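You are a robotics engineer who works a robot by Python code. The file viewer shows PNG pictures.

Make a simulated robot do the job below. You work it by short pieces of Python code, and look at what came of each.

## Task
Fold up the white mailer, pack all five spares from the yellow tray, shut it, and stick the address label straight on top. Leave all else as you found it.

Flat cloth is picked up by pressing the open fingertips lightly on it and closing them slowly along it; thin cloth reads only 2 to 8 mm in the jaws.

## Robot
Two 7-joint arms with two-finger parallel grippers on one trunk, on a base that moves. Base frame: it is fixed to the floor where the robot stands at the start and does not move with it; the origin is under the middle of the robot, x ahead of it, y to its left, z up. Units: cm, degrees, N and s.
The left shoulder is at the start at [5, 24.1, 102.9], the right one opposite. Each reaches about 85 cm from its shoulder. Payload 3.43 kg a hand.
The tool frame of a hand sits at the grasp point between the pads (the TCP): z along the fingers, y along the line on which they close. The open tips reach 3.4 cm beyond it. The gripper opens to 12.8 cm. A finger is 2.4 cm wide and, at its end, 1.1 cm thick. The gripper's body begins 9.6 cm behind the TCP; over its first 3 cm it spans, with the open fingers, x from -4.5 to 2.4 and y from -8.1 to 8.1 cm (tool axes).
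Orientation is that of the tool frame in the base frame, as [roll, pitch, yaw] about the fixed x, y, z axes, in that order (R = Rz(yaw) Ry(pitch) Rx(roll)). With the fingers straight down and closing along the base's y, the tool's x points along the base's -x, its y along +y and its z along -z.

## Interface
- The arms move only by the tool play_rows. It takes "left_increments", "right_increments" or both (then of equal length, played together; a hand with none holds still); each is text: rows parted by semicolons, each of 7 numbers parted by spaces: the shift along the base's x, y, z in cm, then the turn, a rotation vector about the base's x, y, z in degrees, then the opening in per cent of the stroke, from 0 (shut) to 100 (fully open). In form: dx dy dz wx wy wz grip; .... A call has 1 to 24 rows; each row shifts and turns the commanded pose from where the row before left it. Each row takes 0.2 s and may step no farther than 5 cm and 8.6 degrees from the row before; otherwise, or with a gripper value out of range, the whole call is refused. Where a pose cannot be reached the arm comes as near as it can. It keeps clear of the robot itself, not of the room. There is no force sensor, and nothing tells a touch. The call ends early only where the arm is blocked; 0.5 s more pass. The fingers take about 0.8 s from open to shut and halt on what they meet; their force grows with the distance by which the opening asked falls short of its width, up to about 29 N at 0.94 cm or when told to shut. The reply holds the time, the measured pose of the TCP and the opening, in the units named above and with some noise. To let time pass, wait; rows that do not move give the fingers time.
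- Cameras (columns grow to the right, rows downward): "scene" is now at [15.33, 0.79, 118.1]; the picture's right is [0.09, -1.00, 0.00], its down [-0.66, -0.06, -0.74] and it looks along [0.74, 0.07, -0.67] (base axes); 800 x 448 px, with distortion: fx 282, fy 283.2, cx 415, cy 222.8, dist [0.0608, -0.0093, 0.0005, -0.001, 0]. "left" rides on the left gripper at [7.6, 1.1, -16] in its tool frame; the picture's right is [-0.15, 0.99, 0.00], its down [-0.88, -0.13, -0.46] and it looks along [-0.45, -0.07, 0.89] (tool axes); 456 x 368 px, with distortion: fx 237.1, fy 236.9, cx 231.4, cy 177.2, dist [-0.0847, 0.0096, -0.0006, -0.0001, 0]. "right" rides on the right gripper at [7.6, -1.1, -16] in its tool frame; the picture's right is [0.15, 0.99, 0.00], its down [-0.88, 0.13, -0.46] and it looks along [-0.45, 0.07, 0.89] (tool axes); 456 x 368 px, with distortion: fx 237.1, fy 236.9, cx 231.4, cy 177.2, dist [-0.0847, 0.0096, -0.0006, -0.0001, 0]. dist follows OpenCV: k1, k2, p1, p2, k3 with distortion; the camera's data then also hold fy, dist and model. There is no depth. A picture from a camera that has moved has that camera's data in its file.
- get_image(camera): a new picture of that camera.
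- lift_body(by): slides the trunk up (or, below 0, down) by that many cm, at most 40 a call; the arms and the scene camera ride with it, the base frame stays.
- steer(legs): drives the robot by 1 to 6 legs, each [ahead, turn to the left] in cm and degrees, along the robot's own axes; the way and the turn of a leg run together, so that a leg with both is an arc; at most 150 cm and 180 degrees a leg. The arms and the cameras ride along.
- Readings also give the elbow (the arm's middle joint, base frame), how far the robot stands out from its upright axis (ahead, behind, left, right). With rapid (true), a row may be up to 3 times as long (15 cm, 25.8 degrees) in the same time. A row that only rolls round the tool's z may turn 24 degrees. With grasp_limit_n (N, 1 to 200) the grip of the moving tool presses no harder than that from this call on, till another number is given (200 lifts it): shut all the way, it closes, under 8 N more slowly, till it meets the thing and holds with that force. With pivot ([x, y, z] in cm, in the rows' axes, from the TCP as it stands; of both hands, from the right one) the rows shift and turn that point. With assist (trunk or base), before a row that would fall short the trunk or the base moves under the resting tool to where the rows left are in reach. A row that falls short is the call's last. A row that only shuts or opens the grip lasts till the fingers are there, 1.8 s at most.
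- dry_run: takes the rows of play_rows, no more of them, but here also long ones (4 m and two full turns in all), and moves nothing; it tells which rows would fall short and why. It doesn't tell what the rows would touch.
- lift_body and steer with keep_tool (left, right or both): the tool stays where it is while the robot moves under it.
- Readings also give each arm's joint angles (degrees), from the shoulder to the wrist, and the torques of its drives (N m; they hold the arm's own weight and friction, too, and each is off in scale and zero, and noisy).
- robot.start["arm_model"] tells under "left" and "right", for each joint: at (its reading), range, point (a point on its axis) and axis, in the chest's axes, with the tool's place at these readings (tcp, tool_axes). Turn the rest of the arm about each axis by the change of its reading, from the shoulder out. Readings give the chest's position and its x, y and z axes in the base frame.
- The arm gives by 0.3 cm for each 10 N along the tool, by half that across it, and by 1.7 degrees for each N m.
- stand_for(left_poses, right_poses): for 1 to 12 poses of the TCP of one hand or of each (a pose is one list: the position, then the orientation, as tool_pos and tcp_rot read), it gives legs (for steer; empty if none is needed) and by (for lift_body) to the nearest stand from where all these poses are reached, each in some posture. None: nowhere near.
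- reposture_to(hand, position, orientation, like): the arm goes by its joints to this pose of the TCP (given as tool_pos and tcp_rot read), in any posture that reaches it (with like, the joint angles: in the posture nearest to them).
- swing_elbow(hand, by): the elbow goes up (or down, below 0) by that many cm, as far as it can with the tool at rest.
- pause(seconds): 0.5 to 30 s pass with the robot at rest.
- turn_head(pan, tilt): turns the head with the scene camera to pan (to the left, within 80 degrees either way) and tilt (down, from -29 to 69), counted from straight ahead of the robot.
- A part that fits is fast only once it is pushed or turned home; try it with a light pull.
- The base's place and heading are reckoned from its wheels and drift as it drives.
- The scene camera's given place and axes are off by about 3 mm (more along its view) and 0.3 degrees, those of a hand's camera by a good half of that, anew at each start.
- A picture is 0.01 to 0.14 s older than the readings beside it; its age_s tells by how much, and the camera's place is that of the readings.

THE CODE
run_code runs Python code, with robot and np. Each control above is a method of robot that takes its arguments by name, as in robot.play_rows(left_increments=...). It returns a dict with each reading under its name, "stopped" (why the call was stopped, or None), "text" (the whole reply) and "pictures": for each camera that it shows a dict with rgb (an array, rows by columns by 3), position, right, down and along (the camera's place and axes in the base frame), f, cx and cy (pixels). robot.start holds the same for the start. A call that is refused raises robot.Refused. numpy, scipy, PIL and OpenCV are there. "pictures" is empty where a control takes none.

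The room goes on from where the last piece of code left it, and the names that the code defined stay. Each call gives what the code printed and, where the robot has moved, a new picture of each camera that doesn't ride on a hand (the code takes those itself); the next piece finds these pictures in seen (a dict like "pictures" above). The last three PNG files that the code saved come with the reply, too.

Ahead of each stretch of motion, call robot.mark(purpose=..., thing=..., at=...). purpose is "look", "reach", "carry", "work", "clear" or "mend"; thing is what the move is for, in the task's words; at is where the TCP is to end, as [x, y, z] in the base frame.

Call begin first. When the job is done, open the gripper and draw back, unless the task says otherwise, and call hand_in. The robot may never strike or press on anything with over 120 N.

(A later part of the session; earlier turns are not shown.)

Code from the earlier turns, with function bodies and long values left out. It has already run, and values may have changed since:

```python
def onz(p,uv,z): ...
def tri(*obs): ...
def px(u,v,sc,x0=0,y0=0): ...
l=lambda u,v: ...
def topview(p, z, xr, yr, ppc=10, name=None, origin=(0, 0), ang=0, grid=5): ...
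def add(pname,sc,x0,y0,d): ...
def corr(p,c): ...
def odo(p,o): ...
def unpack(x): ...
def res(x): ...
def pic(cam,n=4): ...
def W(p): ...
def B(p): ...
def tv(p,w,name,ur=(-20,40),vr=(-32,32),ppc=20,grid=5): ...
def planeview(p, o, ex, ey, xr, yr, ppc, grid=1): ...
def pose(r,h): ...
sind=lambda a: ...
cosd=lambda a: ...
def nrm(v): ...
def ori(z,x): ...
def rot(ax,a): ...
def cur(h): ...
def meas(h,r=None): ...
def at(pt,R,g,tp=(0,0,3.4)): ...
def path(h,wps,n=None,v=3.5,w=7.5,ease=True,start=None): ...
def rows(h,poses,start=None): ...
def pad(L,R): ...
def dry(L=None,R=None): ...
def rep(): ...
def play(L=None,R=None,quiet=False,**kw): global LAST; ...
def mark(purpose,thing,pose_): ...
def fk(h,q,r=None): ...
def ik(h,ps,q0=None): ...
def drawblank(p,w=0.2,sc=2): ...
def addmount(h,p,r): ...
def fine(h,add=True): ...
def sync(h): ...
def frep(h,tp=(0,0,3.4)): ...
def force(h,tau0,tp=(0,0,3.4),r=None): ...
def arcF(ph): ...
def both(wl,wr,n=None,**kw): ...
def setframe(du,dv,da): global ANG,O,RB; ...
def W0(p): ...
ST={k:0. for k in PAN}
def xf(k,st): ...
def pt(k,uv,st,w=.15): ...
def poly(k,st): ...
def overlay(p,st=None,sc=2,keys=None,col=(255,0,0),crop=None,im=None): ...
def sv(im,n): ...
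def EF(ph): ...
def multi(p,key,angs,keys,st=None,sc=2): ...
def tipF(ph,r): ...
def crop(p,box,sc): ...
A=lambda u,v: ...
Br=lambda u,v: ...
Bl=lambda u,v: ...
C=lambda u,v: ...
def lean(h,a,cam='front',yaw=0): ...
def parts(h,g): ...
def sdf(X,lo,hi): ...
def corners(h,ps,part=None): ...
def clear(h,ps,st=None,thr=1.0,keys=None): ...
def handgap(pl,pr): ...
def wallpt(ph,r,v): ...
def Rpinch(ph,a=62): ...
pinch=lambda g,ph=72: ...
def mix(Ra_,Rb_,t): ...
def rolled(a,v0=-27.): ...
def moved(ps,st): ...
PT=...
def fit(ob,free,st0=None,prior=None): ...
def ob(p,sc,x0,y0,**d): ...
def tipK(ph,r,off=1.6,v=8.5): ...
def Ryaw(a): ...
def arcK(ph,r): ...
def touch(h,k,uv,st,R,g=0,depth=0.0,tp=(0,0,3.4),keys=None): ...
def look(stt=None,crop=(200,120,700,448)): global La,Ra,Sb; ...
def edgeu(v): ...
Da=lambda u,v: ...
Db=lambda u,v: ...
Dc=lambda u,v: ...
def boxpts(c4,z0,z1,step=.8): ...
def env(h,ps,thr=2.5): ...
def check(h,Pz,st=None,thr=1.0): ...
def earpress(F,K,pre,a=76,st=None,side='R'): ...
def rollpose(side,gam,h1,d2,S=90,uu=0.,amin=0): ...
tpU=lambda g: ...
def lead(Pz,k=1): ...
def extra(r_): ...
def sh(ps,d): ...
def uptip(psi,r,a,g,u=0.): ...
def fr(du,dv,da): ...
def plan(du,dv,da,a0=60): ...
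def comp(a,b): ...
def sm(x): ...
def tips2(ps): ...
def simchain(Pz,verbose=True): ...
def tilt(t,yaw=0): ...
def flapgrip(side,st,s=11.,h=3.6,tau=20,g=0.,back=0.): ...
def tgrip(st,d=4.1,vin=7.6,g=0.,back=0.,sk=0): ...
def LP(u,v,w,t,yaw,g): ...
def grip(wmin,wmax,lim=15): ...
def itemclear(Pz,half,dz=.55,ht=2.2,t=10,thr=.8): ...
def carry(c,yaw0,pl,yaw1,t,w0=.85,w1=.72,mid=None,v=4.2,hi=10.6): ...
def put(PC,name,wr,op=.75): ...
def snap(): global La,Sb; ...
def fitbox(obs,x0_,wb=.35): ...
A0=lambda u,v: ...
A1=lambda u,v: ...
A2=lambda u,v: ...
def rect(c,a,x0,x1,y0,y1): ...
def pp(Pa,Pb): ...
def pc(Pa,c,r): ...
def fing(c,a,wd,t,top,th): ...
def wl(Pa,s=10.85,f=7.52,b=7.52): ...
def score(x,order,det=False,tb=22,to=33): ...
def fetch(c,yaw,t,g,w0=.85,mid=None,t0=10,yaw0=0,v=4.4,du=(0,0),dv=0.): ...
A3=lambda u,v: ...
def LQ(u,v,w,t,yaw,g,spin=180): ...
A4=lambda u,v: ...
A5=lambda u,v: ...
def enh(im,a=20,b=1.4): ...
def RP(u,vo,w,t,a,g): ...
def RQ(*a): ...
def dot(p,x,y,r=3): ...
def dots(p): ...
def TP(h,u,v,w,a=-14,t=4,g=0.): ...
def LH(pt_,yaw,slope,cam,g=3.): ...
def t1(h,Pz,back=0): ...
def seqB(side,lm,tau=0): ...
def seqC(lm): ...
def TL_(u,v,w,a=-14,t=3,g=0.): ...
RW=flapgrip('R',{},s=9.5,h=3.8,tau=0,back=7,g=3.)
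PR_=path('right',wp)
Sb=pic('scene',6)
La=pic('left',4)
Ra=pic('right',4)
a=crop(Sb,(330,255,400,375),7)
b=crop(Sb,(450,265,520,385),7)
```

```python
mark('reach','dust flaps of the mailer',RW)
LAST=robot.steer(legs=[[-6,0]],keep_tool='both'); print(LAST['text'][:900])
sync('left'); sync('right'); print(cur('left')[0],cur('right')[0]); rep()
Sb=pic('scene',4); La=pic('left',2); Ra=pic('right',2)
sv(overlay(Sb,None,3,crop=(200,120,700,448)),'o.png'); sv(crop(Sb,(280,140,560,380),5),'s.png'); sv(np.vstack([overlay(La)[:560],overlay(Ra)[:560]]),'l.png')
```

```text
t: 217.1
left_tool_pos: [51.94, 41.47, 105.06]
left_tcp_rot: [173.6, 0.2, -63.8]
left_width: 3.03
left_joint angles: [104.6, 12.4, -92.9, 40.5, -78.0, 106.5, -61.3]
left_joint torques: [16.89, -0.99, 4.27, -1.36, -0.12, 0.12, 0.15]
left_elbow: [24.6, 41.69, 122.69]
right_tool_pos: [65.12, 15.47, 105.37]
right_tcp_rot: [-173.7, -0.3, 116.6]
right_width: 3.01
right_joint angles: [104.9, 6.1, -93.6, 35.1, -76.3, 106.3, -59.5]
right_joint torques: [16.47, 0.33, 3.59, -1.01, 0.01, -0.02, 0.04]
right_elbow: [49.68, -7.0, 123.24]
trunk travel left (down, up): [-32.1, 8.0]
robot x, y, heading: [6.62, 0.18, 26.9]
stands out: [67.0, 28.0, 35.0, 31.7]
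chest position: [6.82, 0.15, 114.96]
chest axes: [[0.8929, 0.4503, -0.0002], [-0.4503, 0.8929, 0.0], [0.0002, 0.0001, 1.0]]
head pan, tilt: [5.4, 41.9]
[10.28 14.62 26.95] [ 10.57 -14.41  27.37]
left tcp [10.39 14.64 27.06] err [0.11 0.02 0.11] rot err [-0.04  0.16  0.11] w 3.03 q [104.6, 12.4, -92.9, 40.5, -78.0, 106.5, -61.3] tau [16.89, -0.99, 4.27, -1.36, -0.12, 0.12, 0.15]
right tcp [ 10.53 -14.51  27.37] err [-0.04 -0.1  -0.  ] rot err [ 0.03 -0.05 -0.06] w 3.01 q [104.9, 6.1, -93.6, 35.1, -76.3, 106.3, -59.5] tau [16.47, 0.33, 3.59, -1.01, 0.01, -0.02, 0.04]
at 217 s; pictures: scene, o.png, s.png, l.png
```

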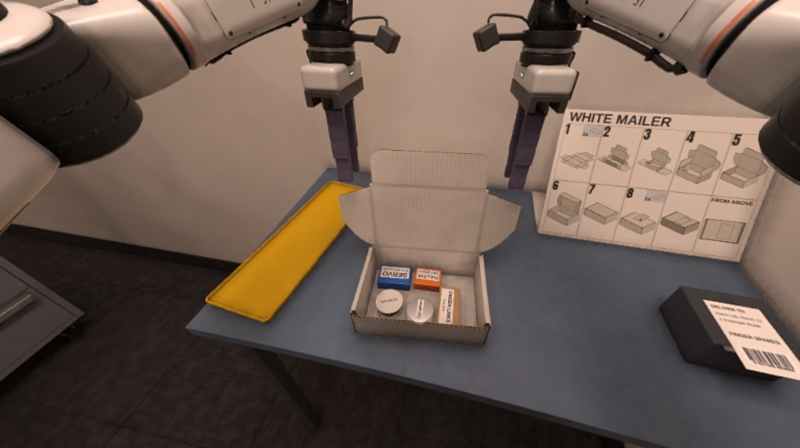

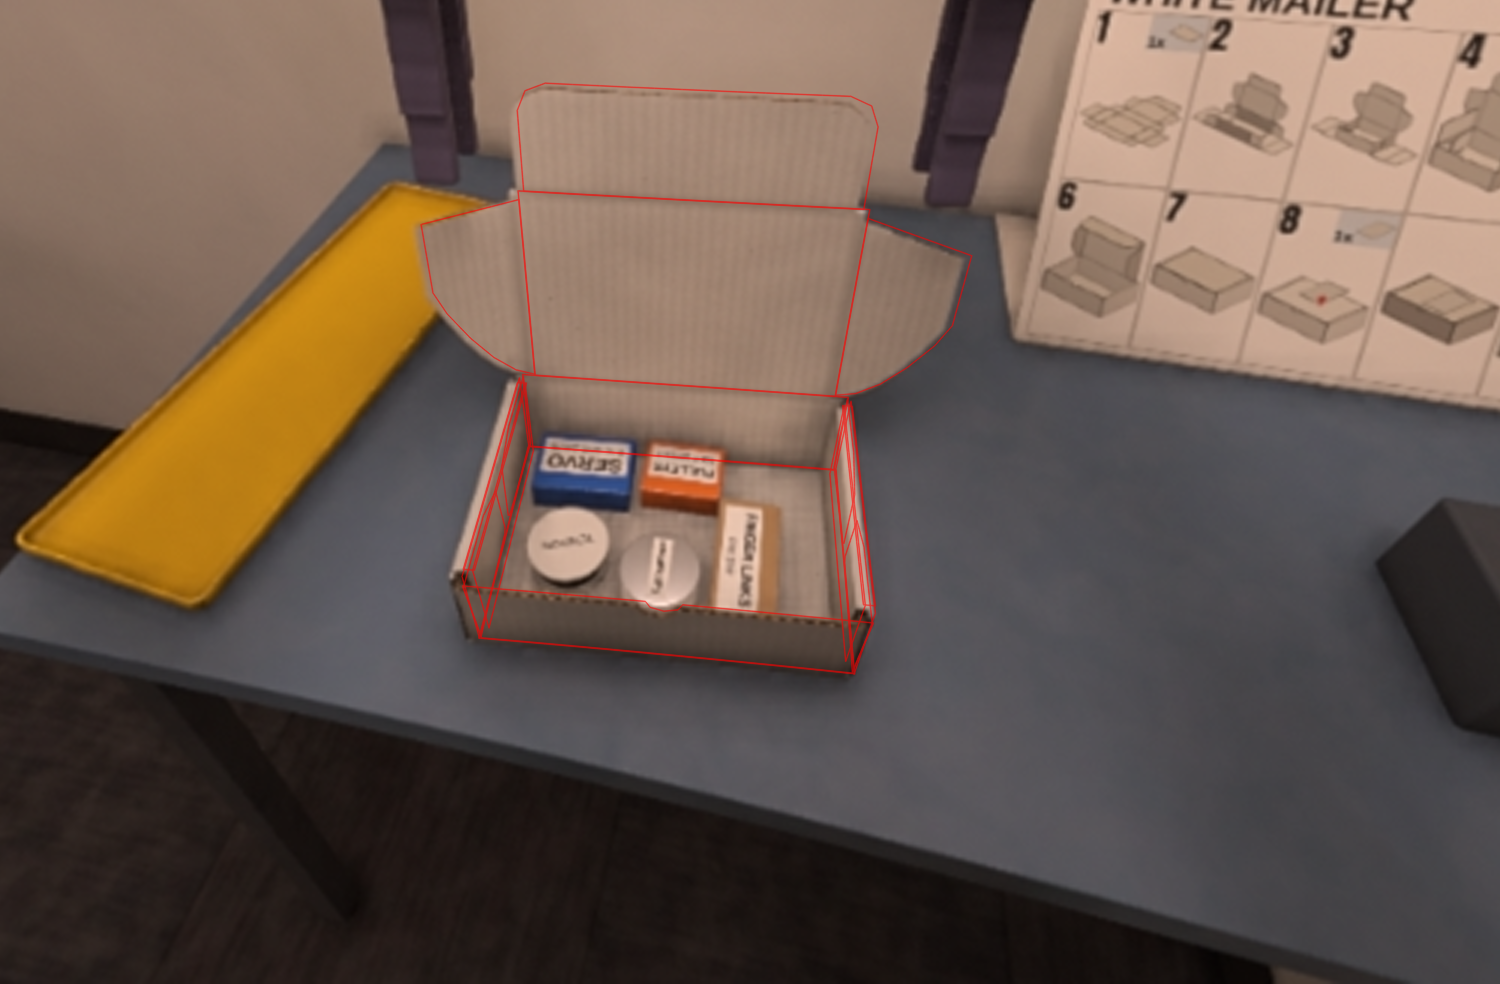

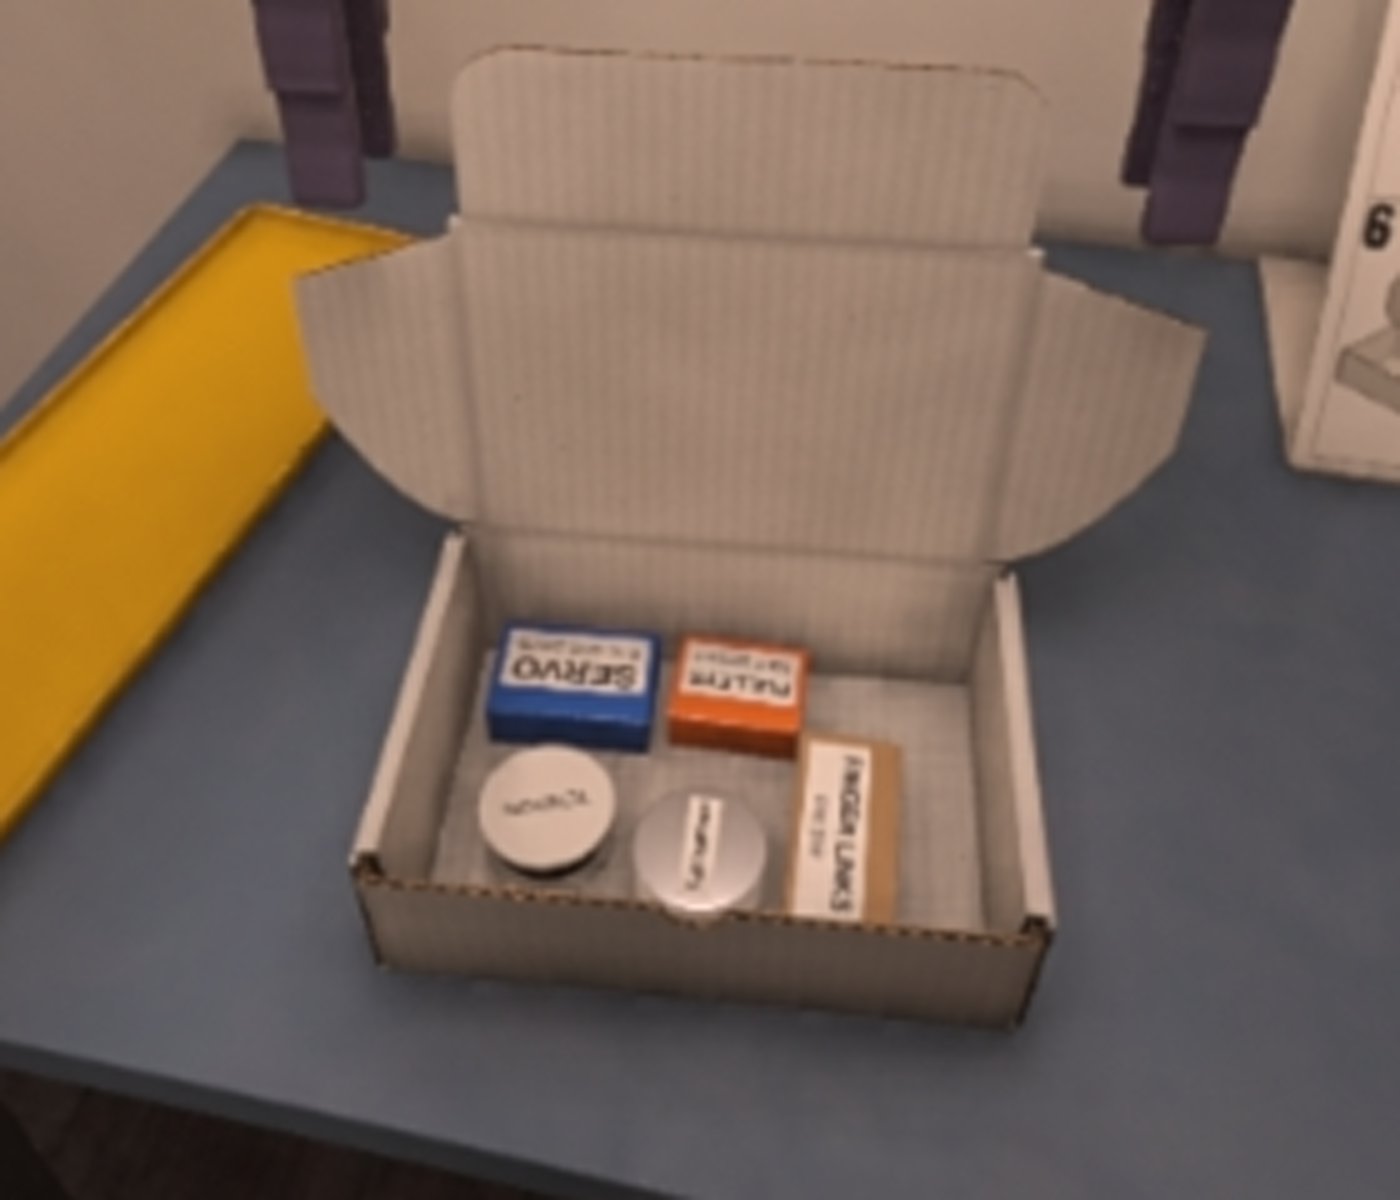

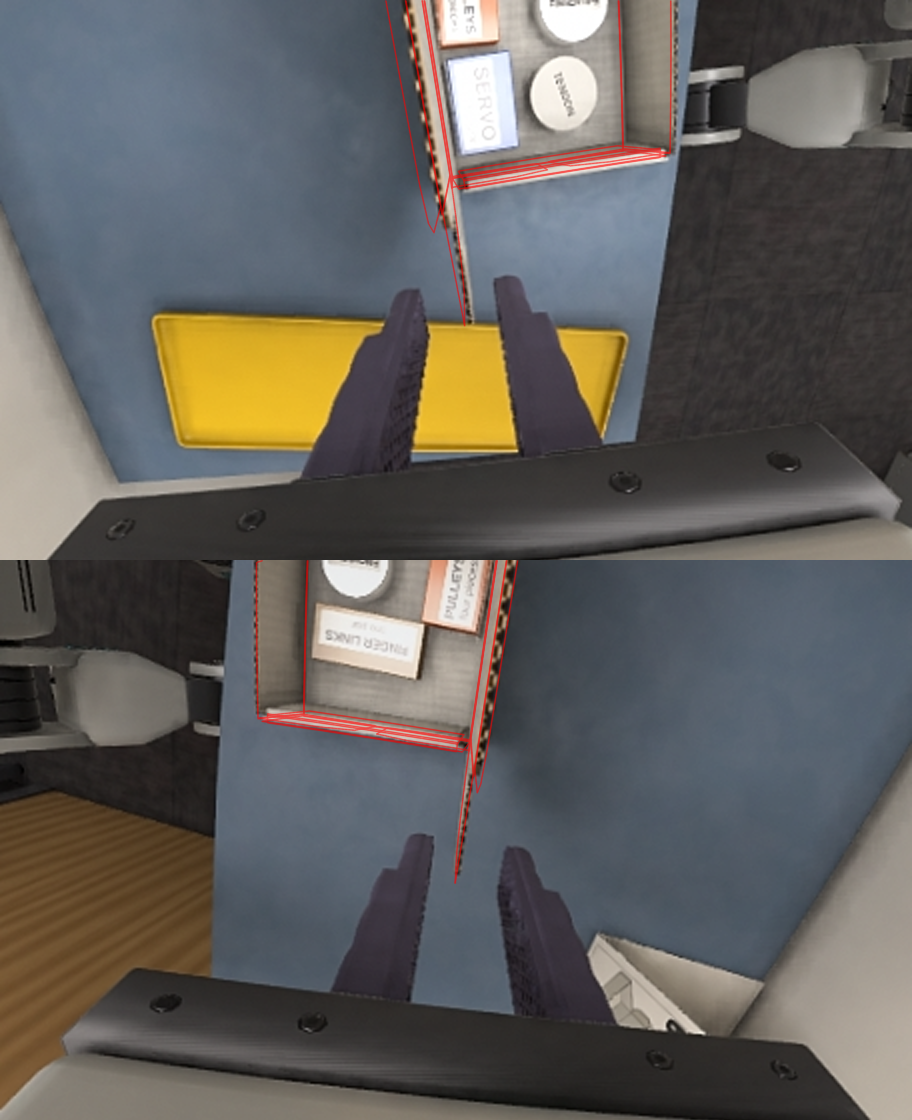

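```python
La=pic('left',4); Ra=pic('right',4)
sv(crop(La,(190,50,360,180),7),'l.png'); sv(crop(Ra,(110,50,280,180),7),'r.png')
```

```text
at 217 s; pictures: l.png, r.png
```

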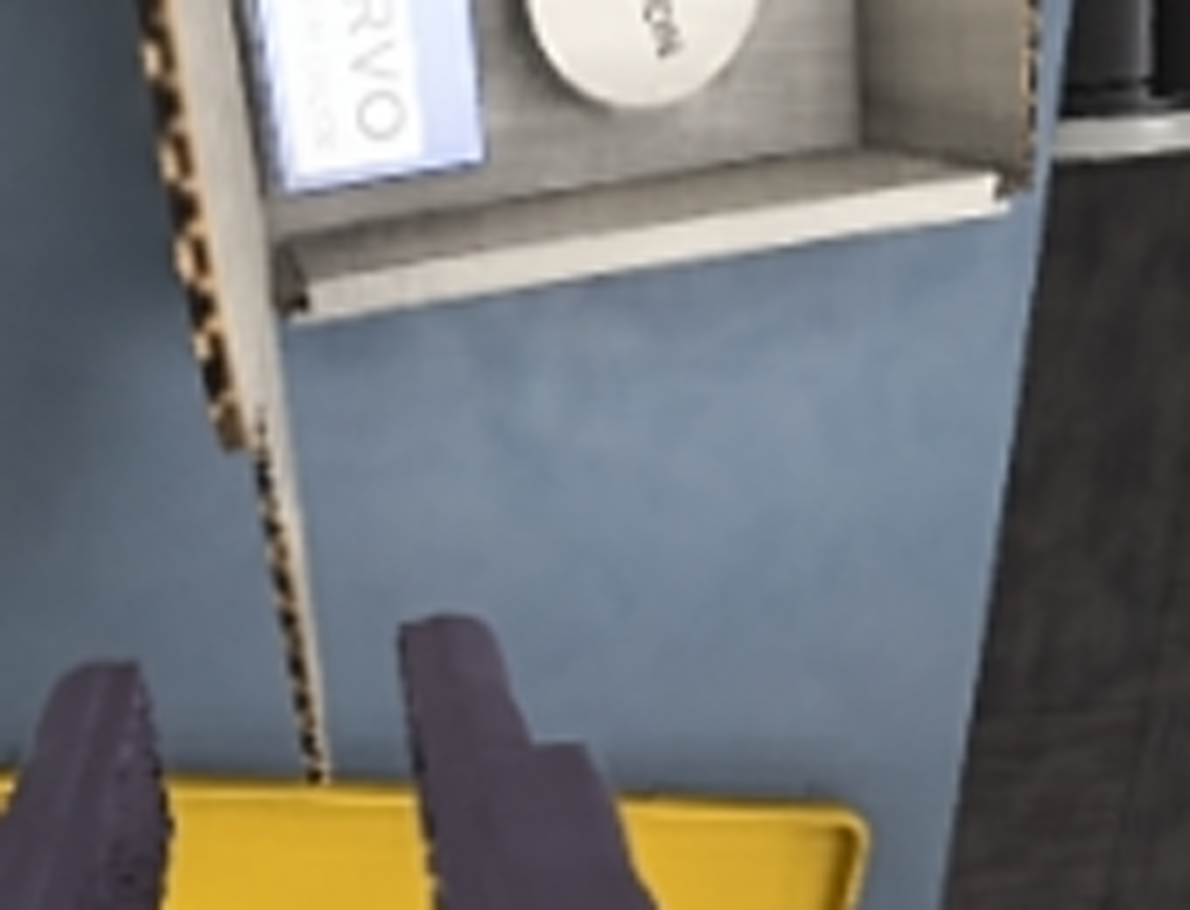

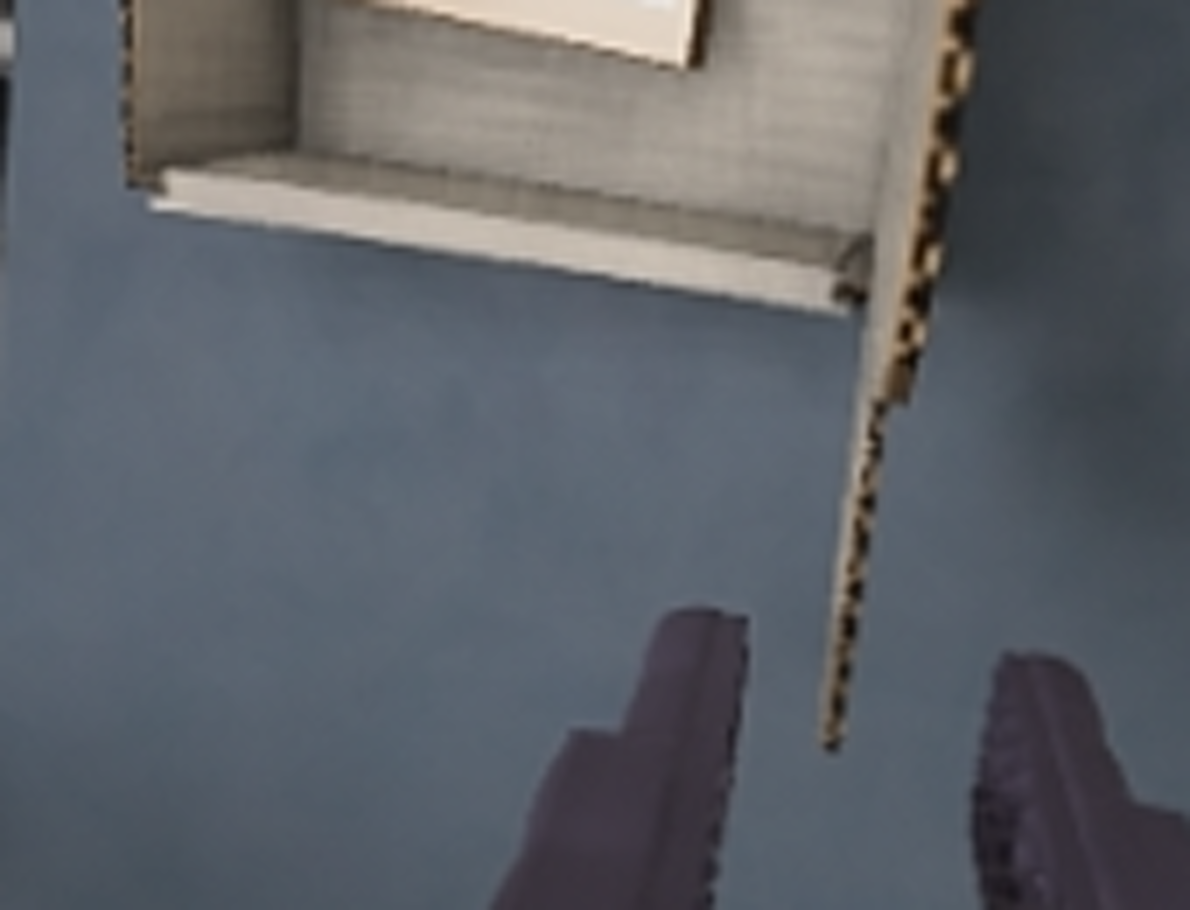

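```python
o1=ob(Sb,5,280,140,dLf=(296,278),dRf=(1207,332),shL=(452,216),shR=(1041,251),fL=(360,875),fR=(1048,941),notch=(700,925),cFL=(378,965),cFR=(1020,1028),nL=(478,528),nR=(990,567))
o2=ob(La,7,190,50,dLf=(316,785),fL=(1026,192))+ob(Ra,7,110,50,dRf=(831,750),fR=(131,187))
d_,st_=fit(o1+o2,['du','dv','da','F','K','lid'])
d_,st_=fit(o1,['du','dv','da','F','K','lid'])
d_,st_=fit(o1+o2*3,['du','dv','da','F','K','lid','DL','DR'])
for nm,a_,b_ in[('dLf',o1[0],o2[0]),('fL',o1[4],o2[1]),('dRf',o1[1],o2[2]),('fR',o1[5],o2[3])]:
    X_,e=tri(a_[:2],b_[:2]); print(nm,B(X_),e,'model',pt(*PT[nm],ST))
# wall tops from hand cams (w=7.7)
for nm,p,uv in[('Lwall in front',La,px(995,173,7,190,50)),('Lwall out front',La,px(1008,210,7,190,50)),('Lwall in back',La,px(308,285,7,190,50)),('Lwall out back',La,px(290,323,7,190,50)),('Rwall in front',Ra,px(166,168,7,110,50)),('Rwall out front',Ra,px(151,208,7,110,50)),('Rwall in back',Ra,px(838,270,7,110,50)),('Rwall out back',Ra,px(849,313,7,110,50))]:
    print(nm,B(onz(p,uv,78+7.65)))
for nm,p,uv in[('L floor front',La,px(890,147,7,190,50)),('L floor back',La,px(295,240,7,190,50)),('R floor front',Ra,px(280,150,7,110,50)),('R floor back',Ra,px(860,233,7,110,50)),('F floor L',La,px(860,50,7,190,50)),('F floor R',Ra,px(297,50,7,110,50))]:
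    print(nm,B(onz(p,uv,78+.15)))
```

```text
{'du': -0.11, 'dv': 0.29, 'da': 0.14, 'F': 84.24, 'K': 87.44, 'lid': -4.96} res cm [0.18 0.24 0.15 0.06 0.21 0.03 0.15 0.58 0.23 0.23 0.21 0.32 0.16 0.28
 0.15]
{'du': -0.09, 'dv': 0.3, 'da': -0.13, 'F': 84.34, 'K': 87.35, 'lid': -4.61} res cm [0.16 0.23 0.16 0.02 0.12 0.09 0.21 0.53 0.28 0.22 0.19]
{'du': -0.11, 'dv': 0.28, 'da': 0.16, 'F': 84.2, 'K': 87.65, 'lid': -5.44, 'DL': 1.02, 'DR': -1.18} res cm [0.19 0.3  0.14 0.07 0.22 0.02 0.14 0.59 0.22 0.24 0.2  0.29 0.15 0.22
 0.17 0.29 0.15 0.22 0.17 0.29 0.15 0.22 0.17]
dLf [ 9.19 17.2  19.39] [0.06, 0.06] model [ 9.52 17.15 19.38]
fL [-8.39 11.75  7.61] [0.08, 0.08] model [-8.25 11.55  7.35]
dRf [  9.55 -16.78  19.02] [0.04, 0.04] model [  9.52 -17.15  19.38]
fR [ -8.34 -11.26   7.26] [0.07, 0.07] model [ -8.25 -11.55   7.35]
Lwall in front [-7.64 11.19  7.65]
Lwall out front [-7.95 11.98  7.65]
Lwall in back [ 7.07 11.26  7.65]
Lwall out back [ 7.55 11.94  7.65]
Rwall in front [ -7.3  -10.64   7.65]
Rwall out front [ -7.66 -11.52   7.65]
Rwall in back [  7.45 -10.66   7.65]
Rwall out back [  7.81 -11.49   7.65]
L floor front [-8.69 11.1   0.15]
L floor back [ 6.49 11.08  0.15]
R floor front [ -8.   -10.62   0.15]
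R floor back [  7.1  -10.51   0.15]
F floor L [-7.96  8.74  0.15]
F floor R [-7.59 -8.18  0.15]
at 217 s; pictures: none, as the robot has not moved
```

```python
setframe(-.1,.27,.25); ST.update(F=84.3,K=86,lid=-2.2)
kw=dict(s=9.5,h=3.8,tau=0)
def FG(side,st,g=0.,back=0.):
    ps=flapgrip(side,st,g=g,back=back,**kw)
    return ps
print(cur('left')[0],cur('right')[0])
gl,gr=FG('L',{},g=2.),FG('R',{},g=2.)
print(gl[0],gr[0])
PL_,PR_=both([FG('L',{},g=2.6,back=3.5),gl],[FG('R',{},g=2.6,back=3.5),gr],n=4)
PL_+=[(gl[0],gl[1],0.)]; PR_+=[(gr[0],gr[1],0.)]
check('left',PL_[:-1],thr=.4); check('right',PR_[:-1],thr=.4)
Ds=[4,11,19,27,35,43,51,59,67,75,83,90,95,97]
sts=[dict(DL=d,DR=d) for d in Ds]
FL_=[FG('L',s_) for s_ in sts]; FR_=[FG('R',s_) for s_ in sts]
check('left',FL_,sts,thr=.8); check('right',FR_,sts,thr=.8)
print([handgap(a,b) for a,b in zip(FL_,FR_)])
dry(PL_+FL_,PR_+FR_)
```

```text
[10.45 14.3  26.95] [ 10.6  -14.73  27.37]
[ 9.56 14.45 20.28] [  9.56 -14.45  20.28]
left 0 {'f+:DL': -0.03, 'f-:DL': -0.12}
left 1 {'f+:DL': -0.03, 'f-:DL': -0.12}
left 2 {'f+:DL': -0.03, 'f-:DL': -0.12}
left 3 {'f+:DL': -0.03, 'f-:DL': -0.12}
left 4 {'f+:DL': -0.03, 'f-:DL': -0.12}
left 5 {'f+:DL': -0.03, 'f-:DL': -0.12}
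left 6 {'f+:DL': -0.03, 'f-:DL': -0.12}
left 7 {'f+:DL': -0.03, 'f-:DL': -0.12}
left 8 {'f+:DL': -0.03, 'f-:DL': -0.12}
left 9 {'f+:DL': -0.03, 'f-:DL': -0.12}
left 10 {'f+:DL': -0.03, 'f-:DL': -0.12}
left 11 {'f+:DL': -0.03, 'f-:DL': -0.12}
left 12 {'f+:DL': -0.03, 'f-:DL': -0.12}
left 13 {'f+:DL': -0.03, 'f-:DL': -0.12}
right 0 {'f+:DR': -0.12, 'f-:DR': -0.03}
right 1 {'f+:DR': -0.12, 'f-:DR': -0.03}
right 2 {'f+:DR': -0.12, 'f-:DR': -0.03}
right 3 {'f+:DR': -0.12, 'f-:DR': -0.03}
right 4 {'f+:DR': -0.12, 'f-:DR': -0.03}
right 5 {'f+:DR': -0.12, 'f-:DR': -0.03}
right 6 {'f+:DR': -0.12, 'f-:DR': -0.03}
right 7 {'f+:DR': -0.12, 'f-:DR': -0.03}
right 8 {'f+:DR': -0.12, 'f-:DR': -0.03}
right 9 {'f+:DR': -0.12, 'f-:DR': -0.03}
right 10 {'f+:DR': -0.12, 'f-:DR': -0.03}
right 11 {'f+:DR': -0.12, 'f-:DR': -0.03}
right 12 {'f+:DR': -0.12, 'f-:DR': -0.03}
right 13 {'f+:DR': -0.12, 'f-:DR': -0.03}
[8.2, 7.7, 7.4, 7.4, 7.7, 8.3, 9.0, 10.1, 9.4, 8.6, 8.0, 7.7, 6.3, 5.8]
every row is in reach
at 217 s; pictures: scene
```

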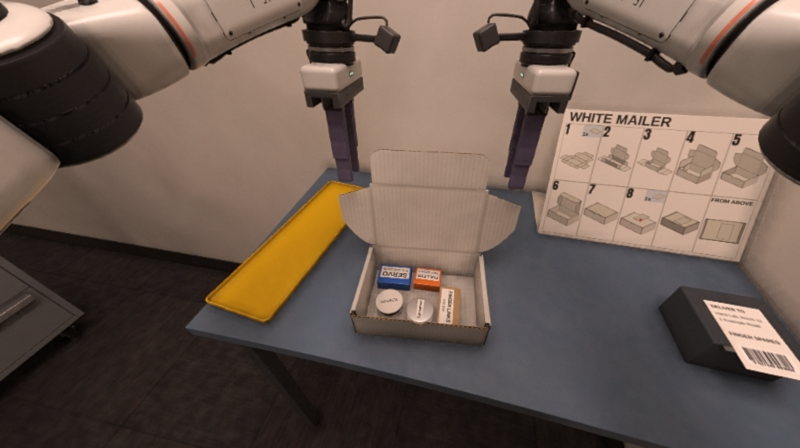

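```python
mark('reach','dust flaps of the mailer',gr)
play(PL_,PR_)
frep('left'); frep('right')
Sb=pic('scene',2); La=pic('left',1); Ra=pic('right',1)
sv(overlay(Sb,None,4,crop=(280,110,580,380)),'s.png'); sv(np.vstack([overlay(La)[:560],overlay(Ra)[:560]]),'l.png')
```

```text
left tcp [ 9.63 14.53 20.41] err [0.08 0.08 0.13] rot err [ 0.   -0.1   0.03] w 0.19 q [98.7, 18.3, -93.7, 52.6, -79.4, 99.4, -55.1] tau [16.3, -0.1, 5.15, -1.04, -0.11, 0.05, 0.21]
right tcp [  9.37 -14.62  20.25] err [-0.19 -0.17 -0.03] rot err [-0.    0.1   0.23] w 0.19 q [98.9, 12.7, -94.5, 50.4, -77.8, 98.5, -52.3] tau [17.91, -0.17, 5.09, -1.59, 0.06, 0.23, -0.07]
left pt [ 9.28 14.54 16.97] err [0.09 0.09 0.07] roterr [ 0.16 -0.05 -0.09] w 0.19 tau [16.3, -0.1, 5.15, -1.04, -0.11, 0.05]
right pt [  9.05 -14.5   16.85] err [-0.14 -0.05 -0.04] roterr [0.03 0.05 0.28] w 0.19 tau [17.91, -0.17, 5.09, -1.59, 0.06, 0.23]
at 219 s; pictures: scene, s.png, l.png
```

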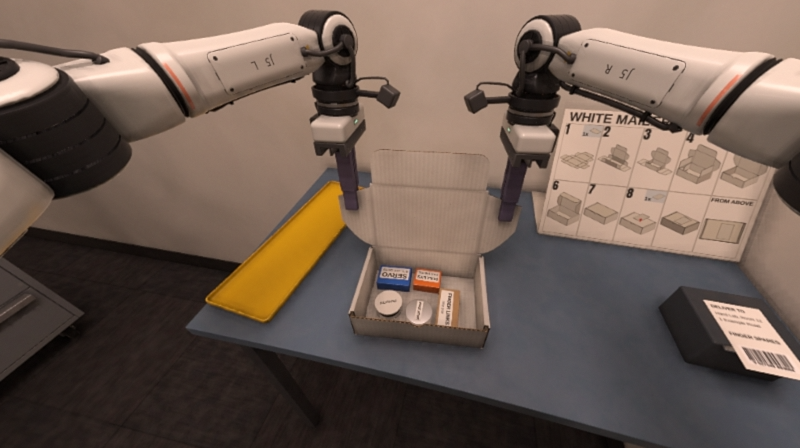

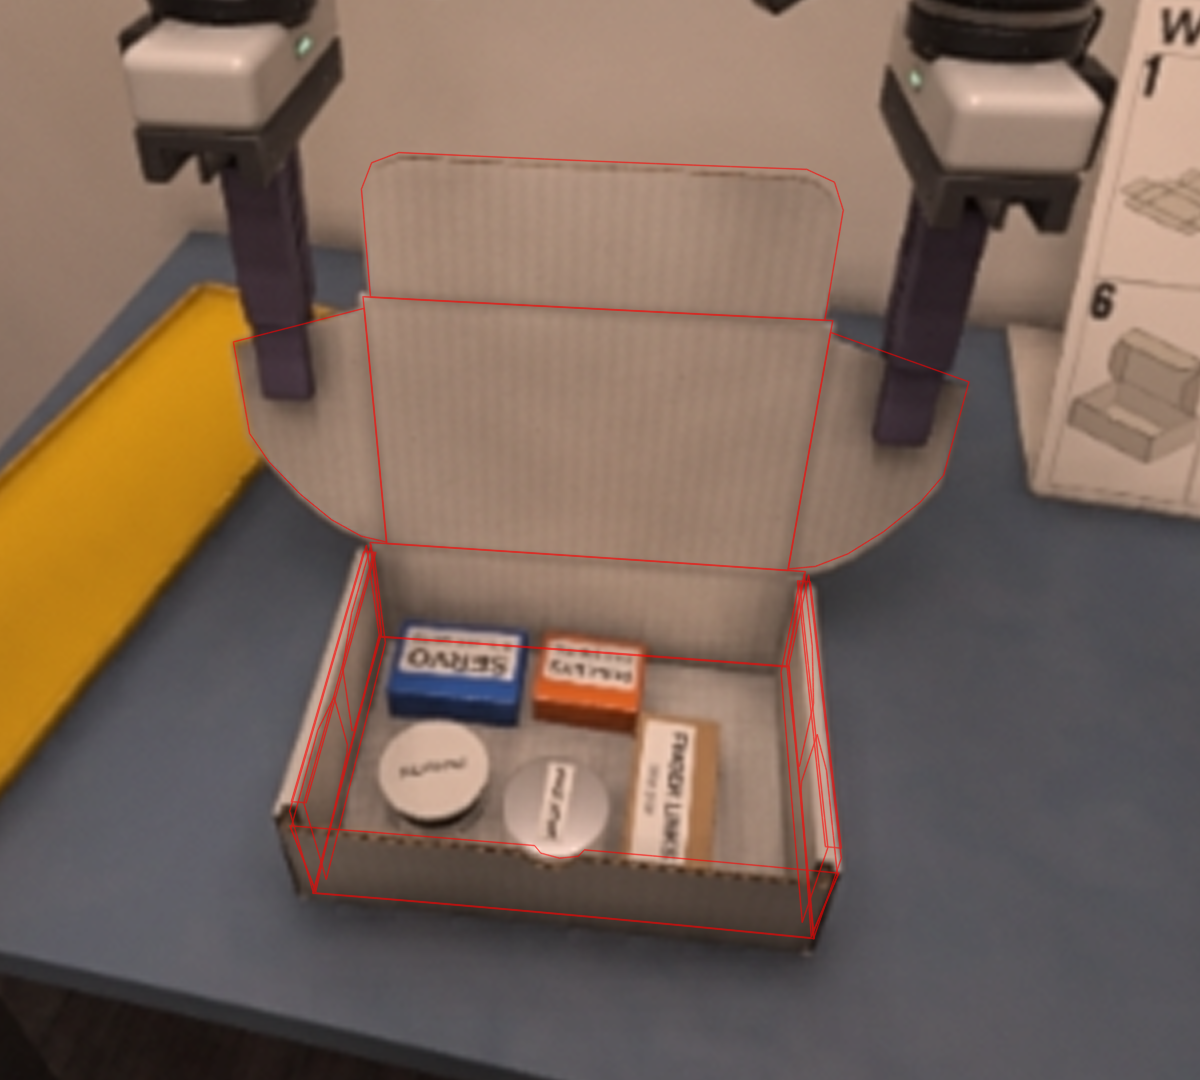

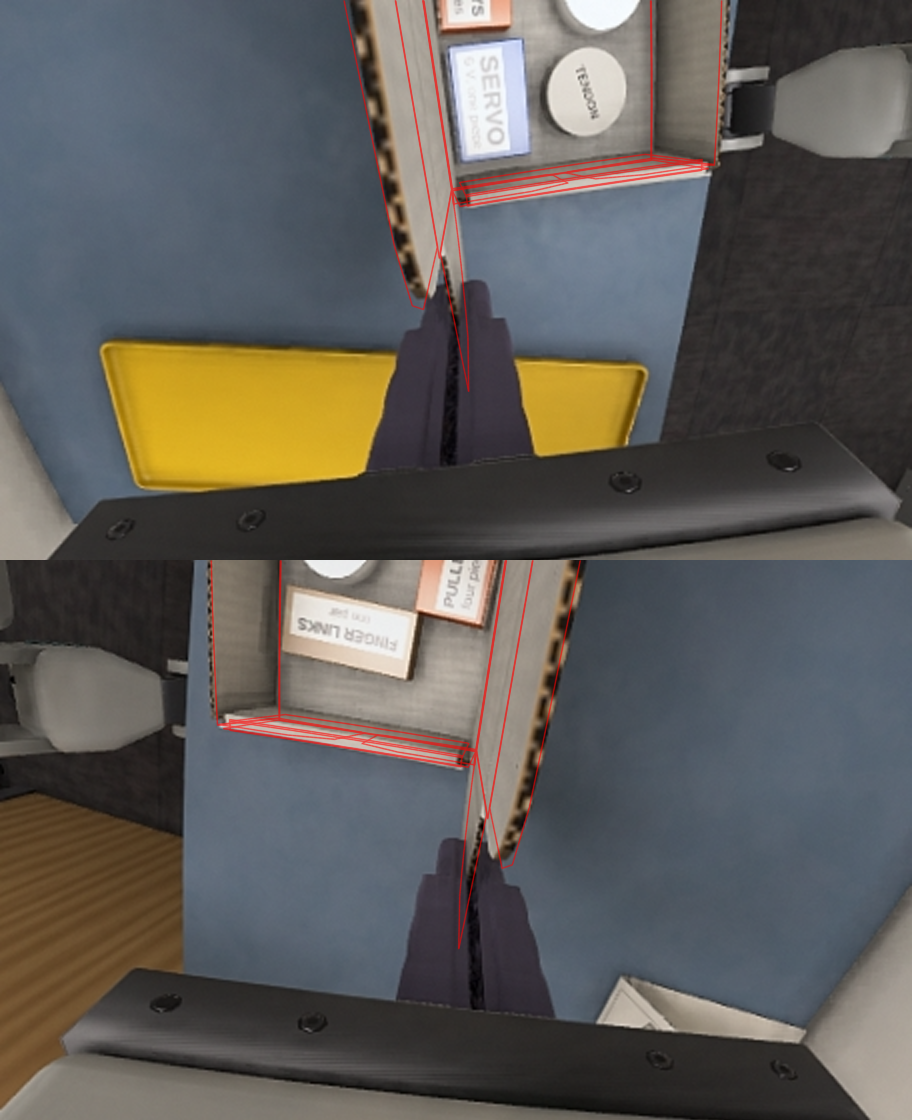

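```python
mark('work','dust flaps of the mailer',FR_[-1])
play(FL_,FR_)
ST.update(DL=97,DR=97)
frep('left'); frep('right')
Sb=pic('scene',2); La=pic('left',1); Ra=pic('right',1)
sv(overlay(Sb,None,4,crop=(280,110,580,380)),'s.png'); sv(np.vstack([overlay(La)[:560],overlay(Ra)[:560]]),'l.png')
```

```text
left tcp [ 5.79 10.28 20.78] err [-0.01  0.09  0.1 ] rot err [-0.17  0.13  0.21] w 0.19 q [102.0, 19.1, -97.7, 64.9, -73.6, 95.8, 52.7] tau [15.47, -0.87, 5.4, -2.14, -0.15, 0.18, 0.3]
right tcp [  5.62 -10.38  20.64] err [-0.19 -0.2  -0.04] rot err [-0.05 -0.05  0.18] w 0.19 q [101.9, 12.7, -98.1, 61.3, -72.7, 95.0, 54.9] tau [15.44, 0.62, 5.69, -1.8, 0.04, -0.07, 0.15]
left pt [ 5.42 10.14 17.47] err [-0.02 -0.05  0.17] roterr [-0.14  0.05  0.08] w 0.19 tau [15.47, -0.87, 5.4, -2.14, -0.15, 0.18]
right pt [  5.34 -10.34  17.22] err [-0.1  -0.16 -0.08] roterr [-0.04 -0.02  0.12] w 0.19 tau [15.44, 0.62, 5.69, -1.8, 0.04, -0.07]
at 222 s; pictures: scene, s.png, l.png
```

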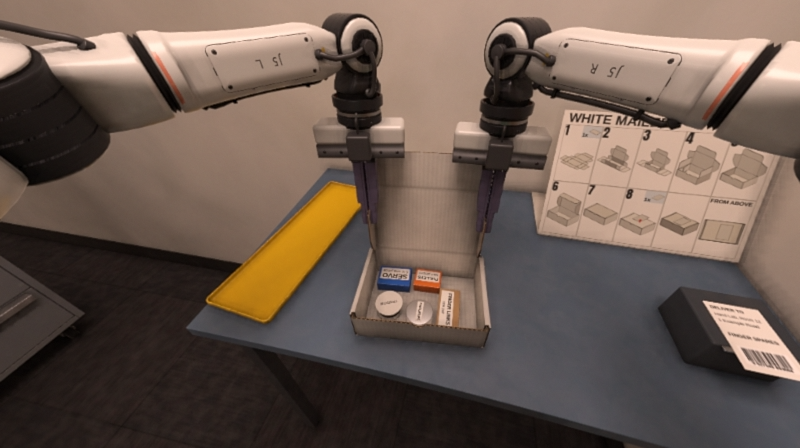

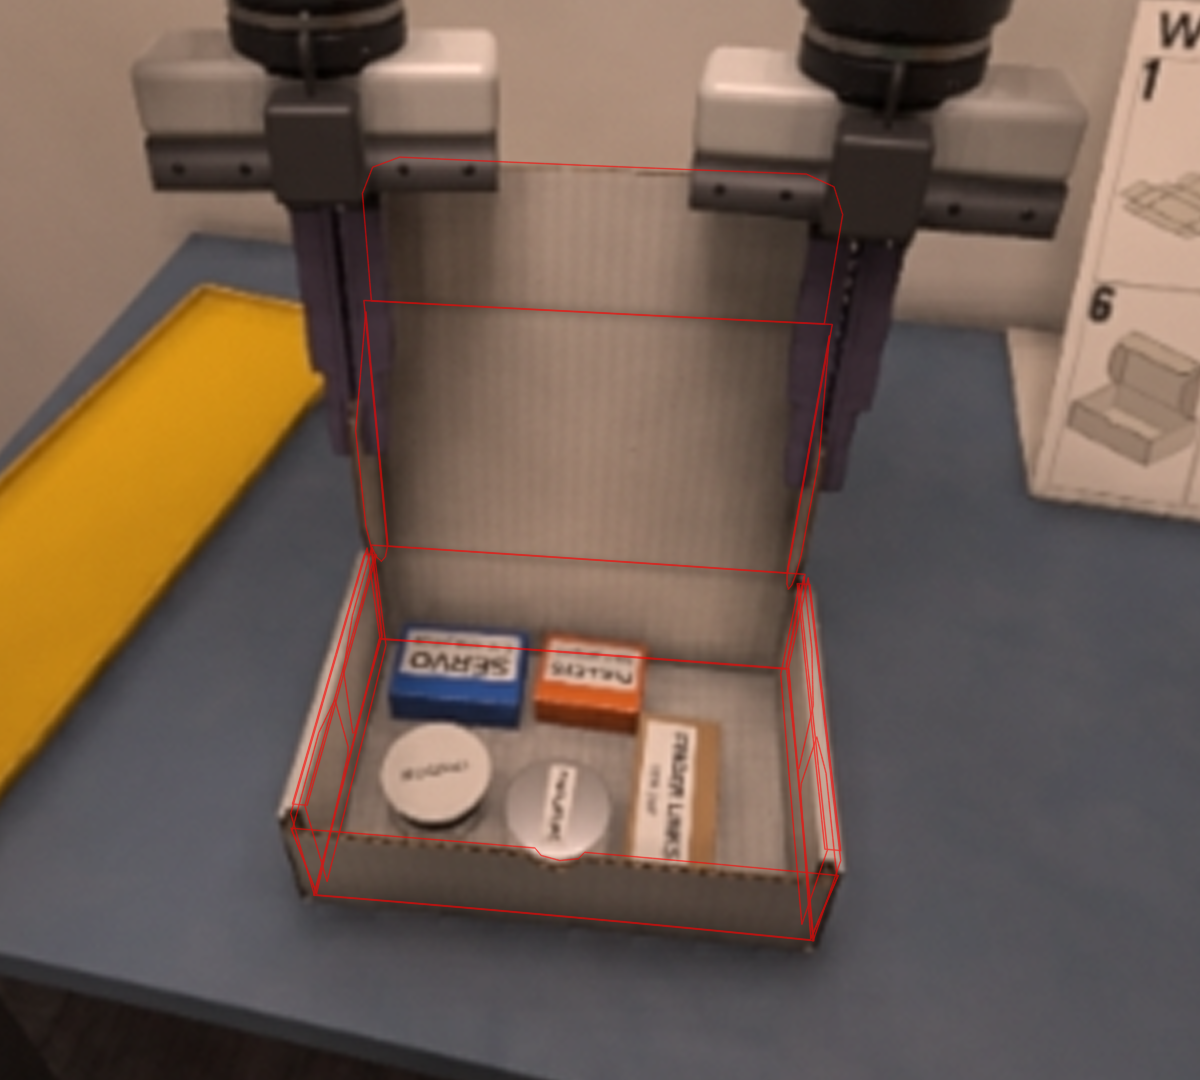

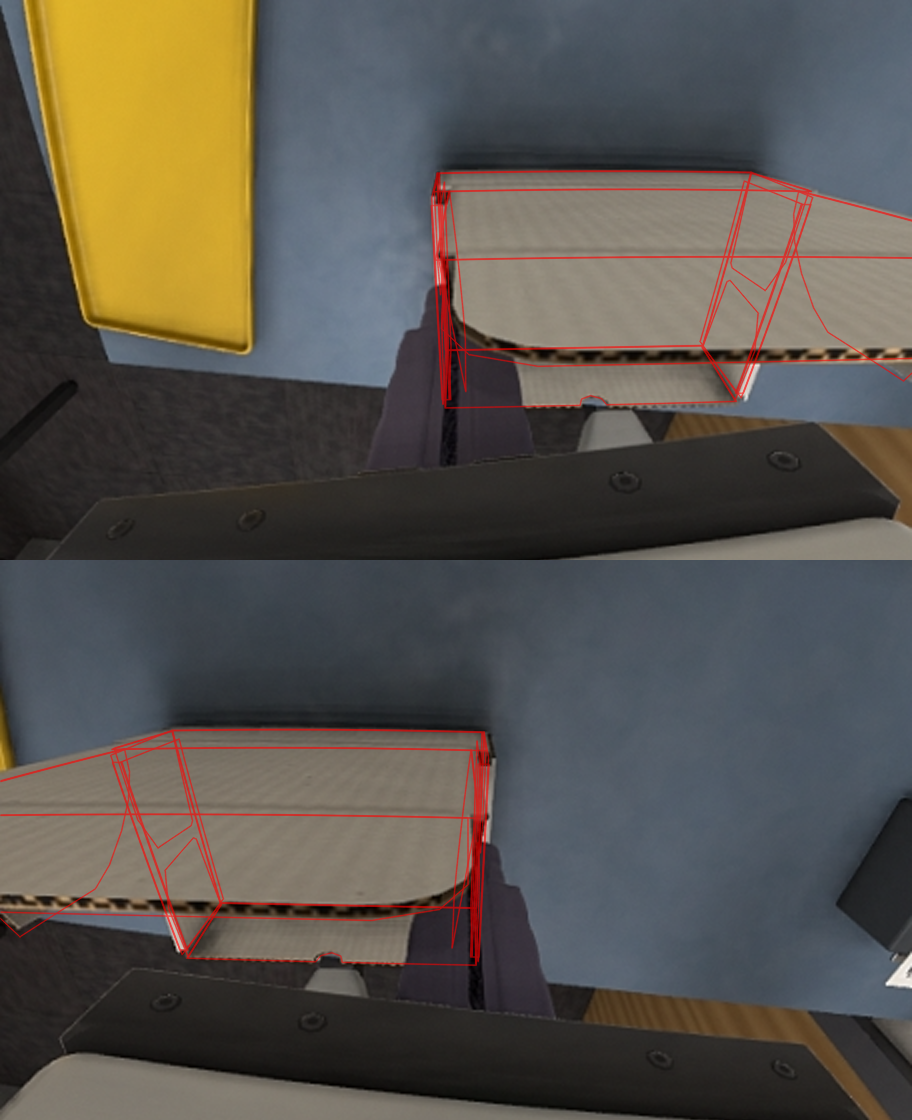

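```python
ls=[1,7,14,21,28,35,42,47,50]
sts=[dict(lid=l) for l in ls]
GL_=[FG('L',s_) for s_ in sts]; GR_=[FG('R',s_) for s_ in sts]
for h,Pz in(('left',GL_),('right',GR_)):
    for ps,s_ in zip(Pz,sts):
        c_={k:v for k,v in {**clear(h,ps,s_,1.5),**env(h,ps)}.items() if ':D' not in k}
        if c_: print(h,s_,c_)
dry(GL_+[FG('L',sts[-1],back=4.5)],GR_+[FG('R',sts[-1],back=4.5)])
print(poly('DL',{**ST,'lid':50}).round(2))
```

```text
left {'lid': 1} {'body:T': 0.93}
left {'lid': 7} {'body:T': 0.93}
left {'lid': 14} {'body:T': 0.93}
left {'lid': 21} {'body:T': 0.93}
left {'lid': 28} {'body:T': 0.93}
left {'lid': 35} {'body:T': 0.93}
left {'lid': 42} {'body:T': 0.93}
left {'lid': 47} {'body:T': 0.93}
left {'lid': 50} {'body:T': 0.93}
right {'lid': 1} {'body:T': 0.93}
right {'lid': 7} {'body:T': 0.93}
right {'lid': 14} {'body:T': 0.93}
right {'lid': 21} {'body:T': 0.93}
right {'lid': 28} {'body:T': 0.93}
right {'lid': 35} {'body:T': 0.93}
right {'lid': 42} {'body:T': 0.93}
right {'lid': 47} {'body:T': 0.93}
right {'lid': 50} {'body:T': 0.93}
every row is in reach
[[ 8.09 10.62  7.52]
 [ 6.95 10.46  6.77]
 [ 5.19 10.27  6.39]
 [ 3.01 10.09  6.43]
 [ 0.6   9.92  6.82]
 [-1.14  9.83  7.47]
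 [-4.95  9.83 11.15]
 [-2.05 10.62 17.32]]
at 222 s; pictures: scene
```

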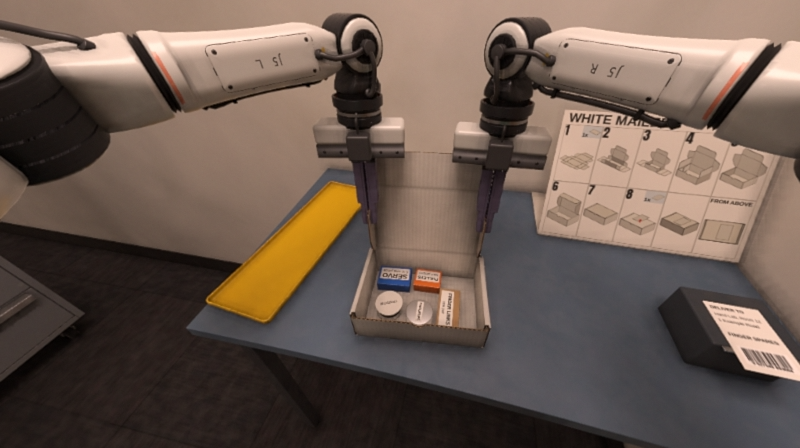

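```python
mark('work','lid of the mailer',GR_[-1])
play(GL_,GR_)
ST.update(lid=50)
frep('left'); frep('right')
Sb=pic('scene',2); La=pic('left',1); Ra=pic('right',1)
sv(overlay(Sb,None,4,crop=(280,150,580,400)),'s.png'); sv(np.vstack([overlay(La)[:560],overlay(Ra)[:560]]),'l.png')
```

```text
left tcp [-3.66 10.25 13.94] err [0.08 0.06 0.24] rot err [-0.1   0.14 -0.27] w 0.19 q [99.8, 35.6, -115.3, 136.5, -144.0, 83.9, 118.0] tau [10.85, -0.57, 5.66, -1.35, -0.87, 0.74, 0.3]
right tcp [ -3.68 -10.29  13.79] err [ 0.05 -0.1   0.09] rot err [-0.24  0.2  -0.02] w 0.19 q [104.6, 22.4, -118.2, 131.5, -138.2, 83.5, 126.5] tau [10.32, 0.69, 4.71, 0.22, -0.07, 0.2, 0.08]
left pt [-1.43 10.32 11.58] err [-0.14  0.14  0.24] roterr [-0.17  0.17 -0.25] w 0.19 tau [10.85, -0.57, 5.66, -1.35, -0.87, 0.74]
right pt [ -1.32 -10.35  11.38] err [-0.03 -0.16  0.05] roterr [-0.35  0.22 -0.07] w 0.19 tau [10.32, 0.69, 4.71, 0.22, -0.07, 0.2]
at 225 s; pictures: scene, s.png, l.png
```

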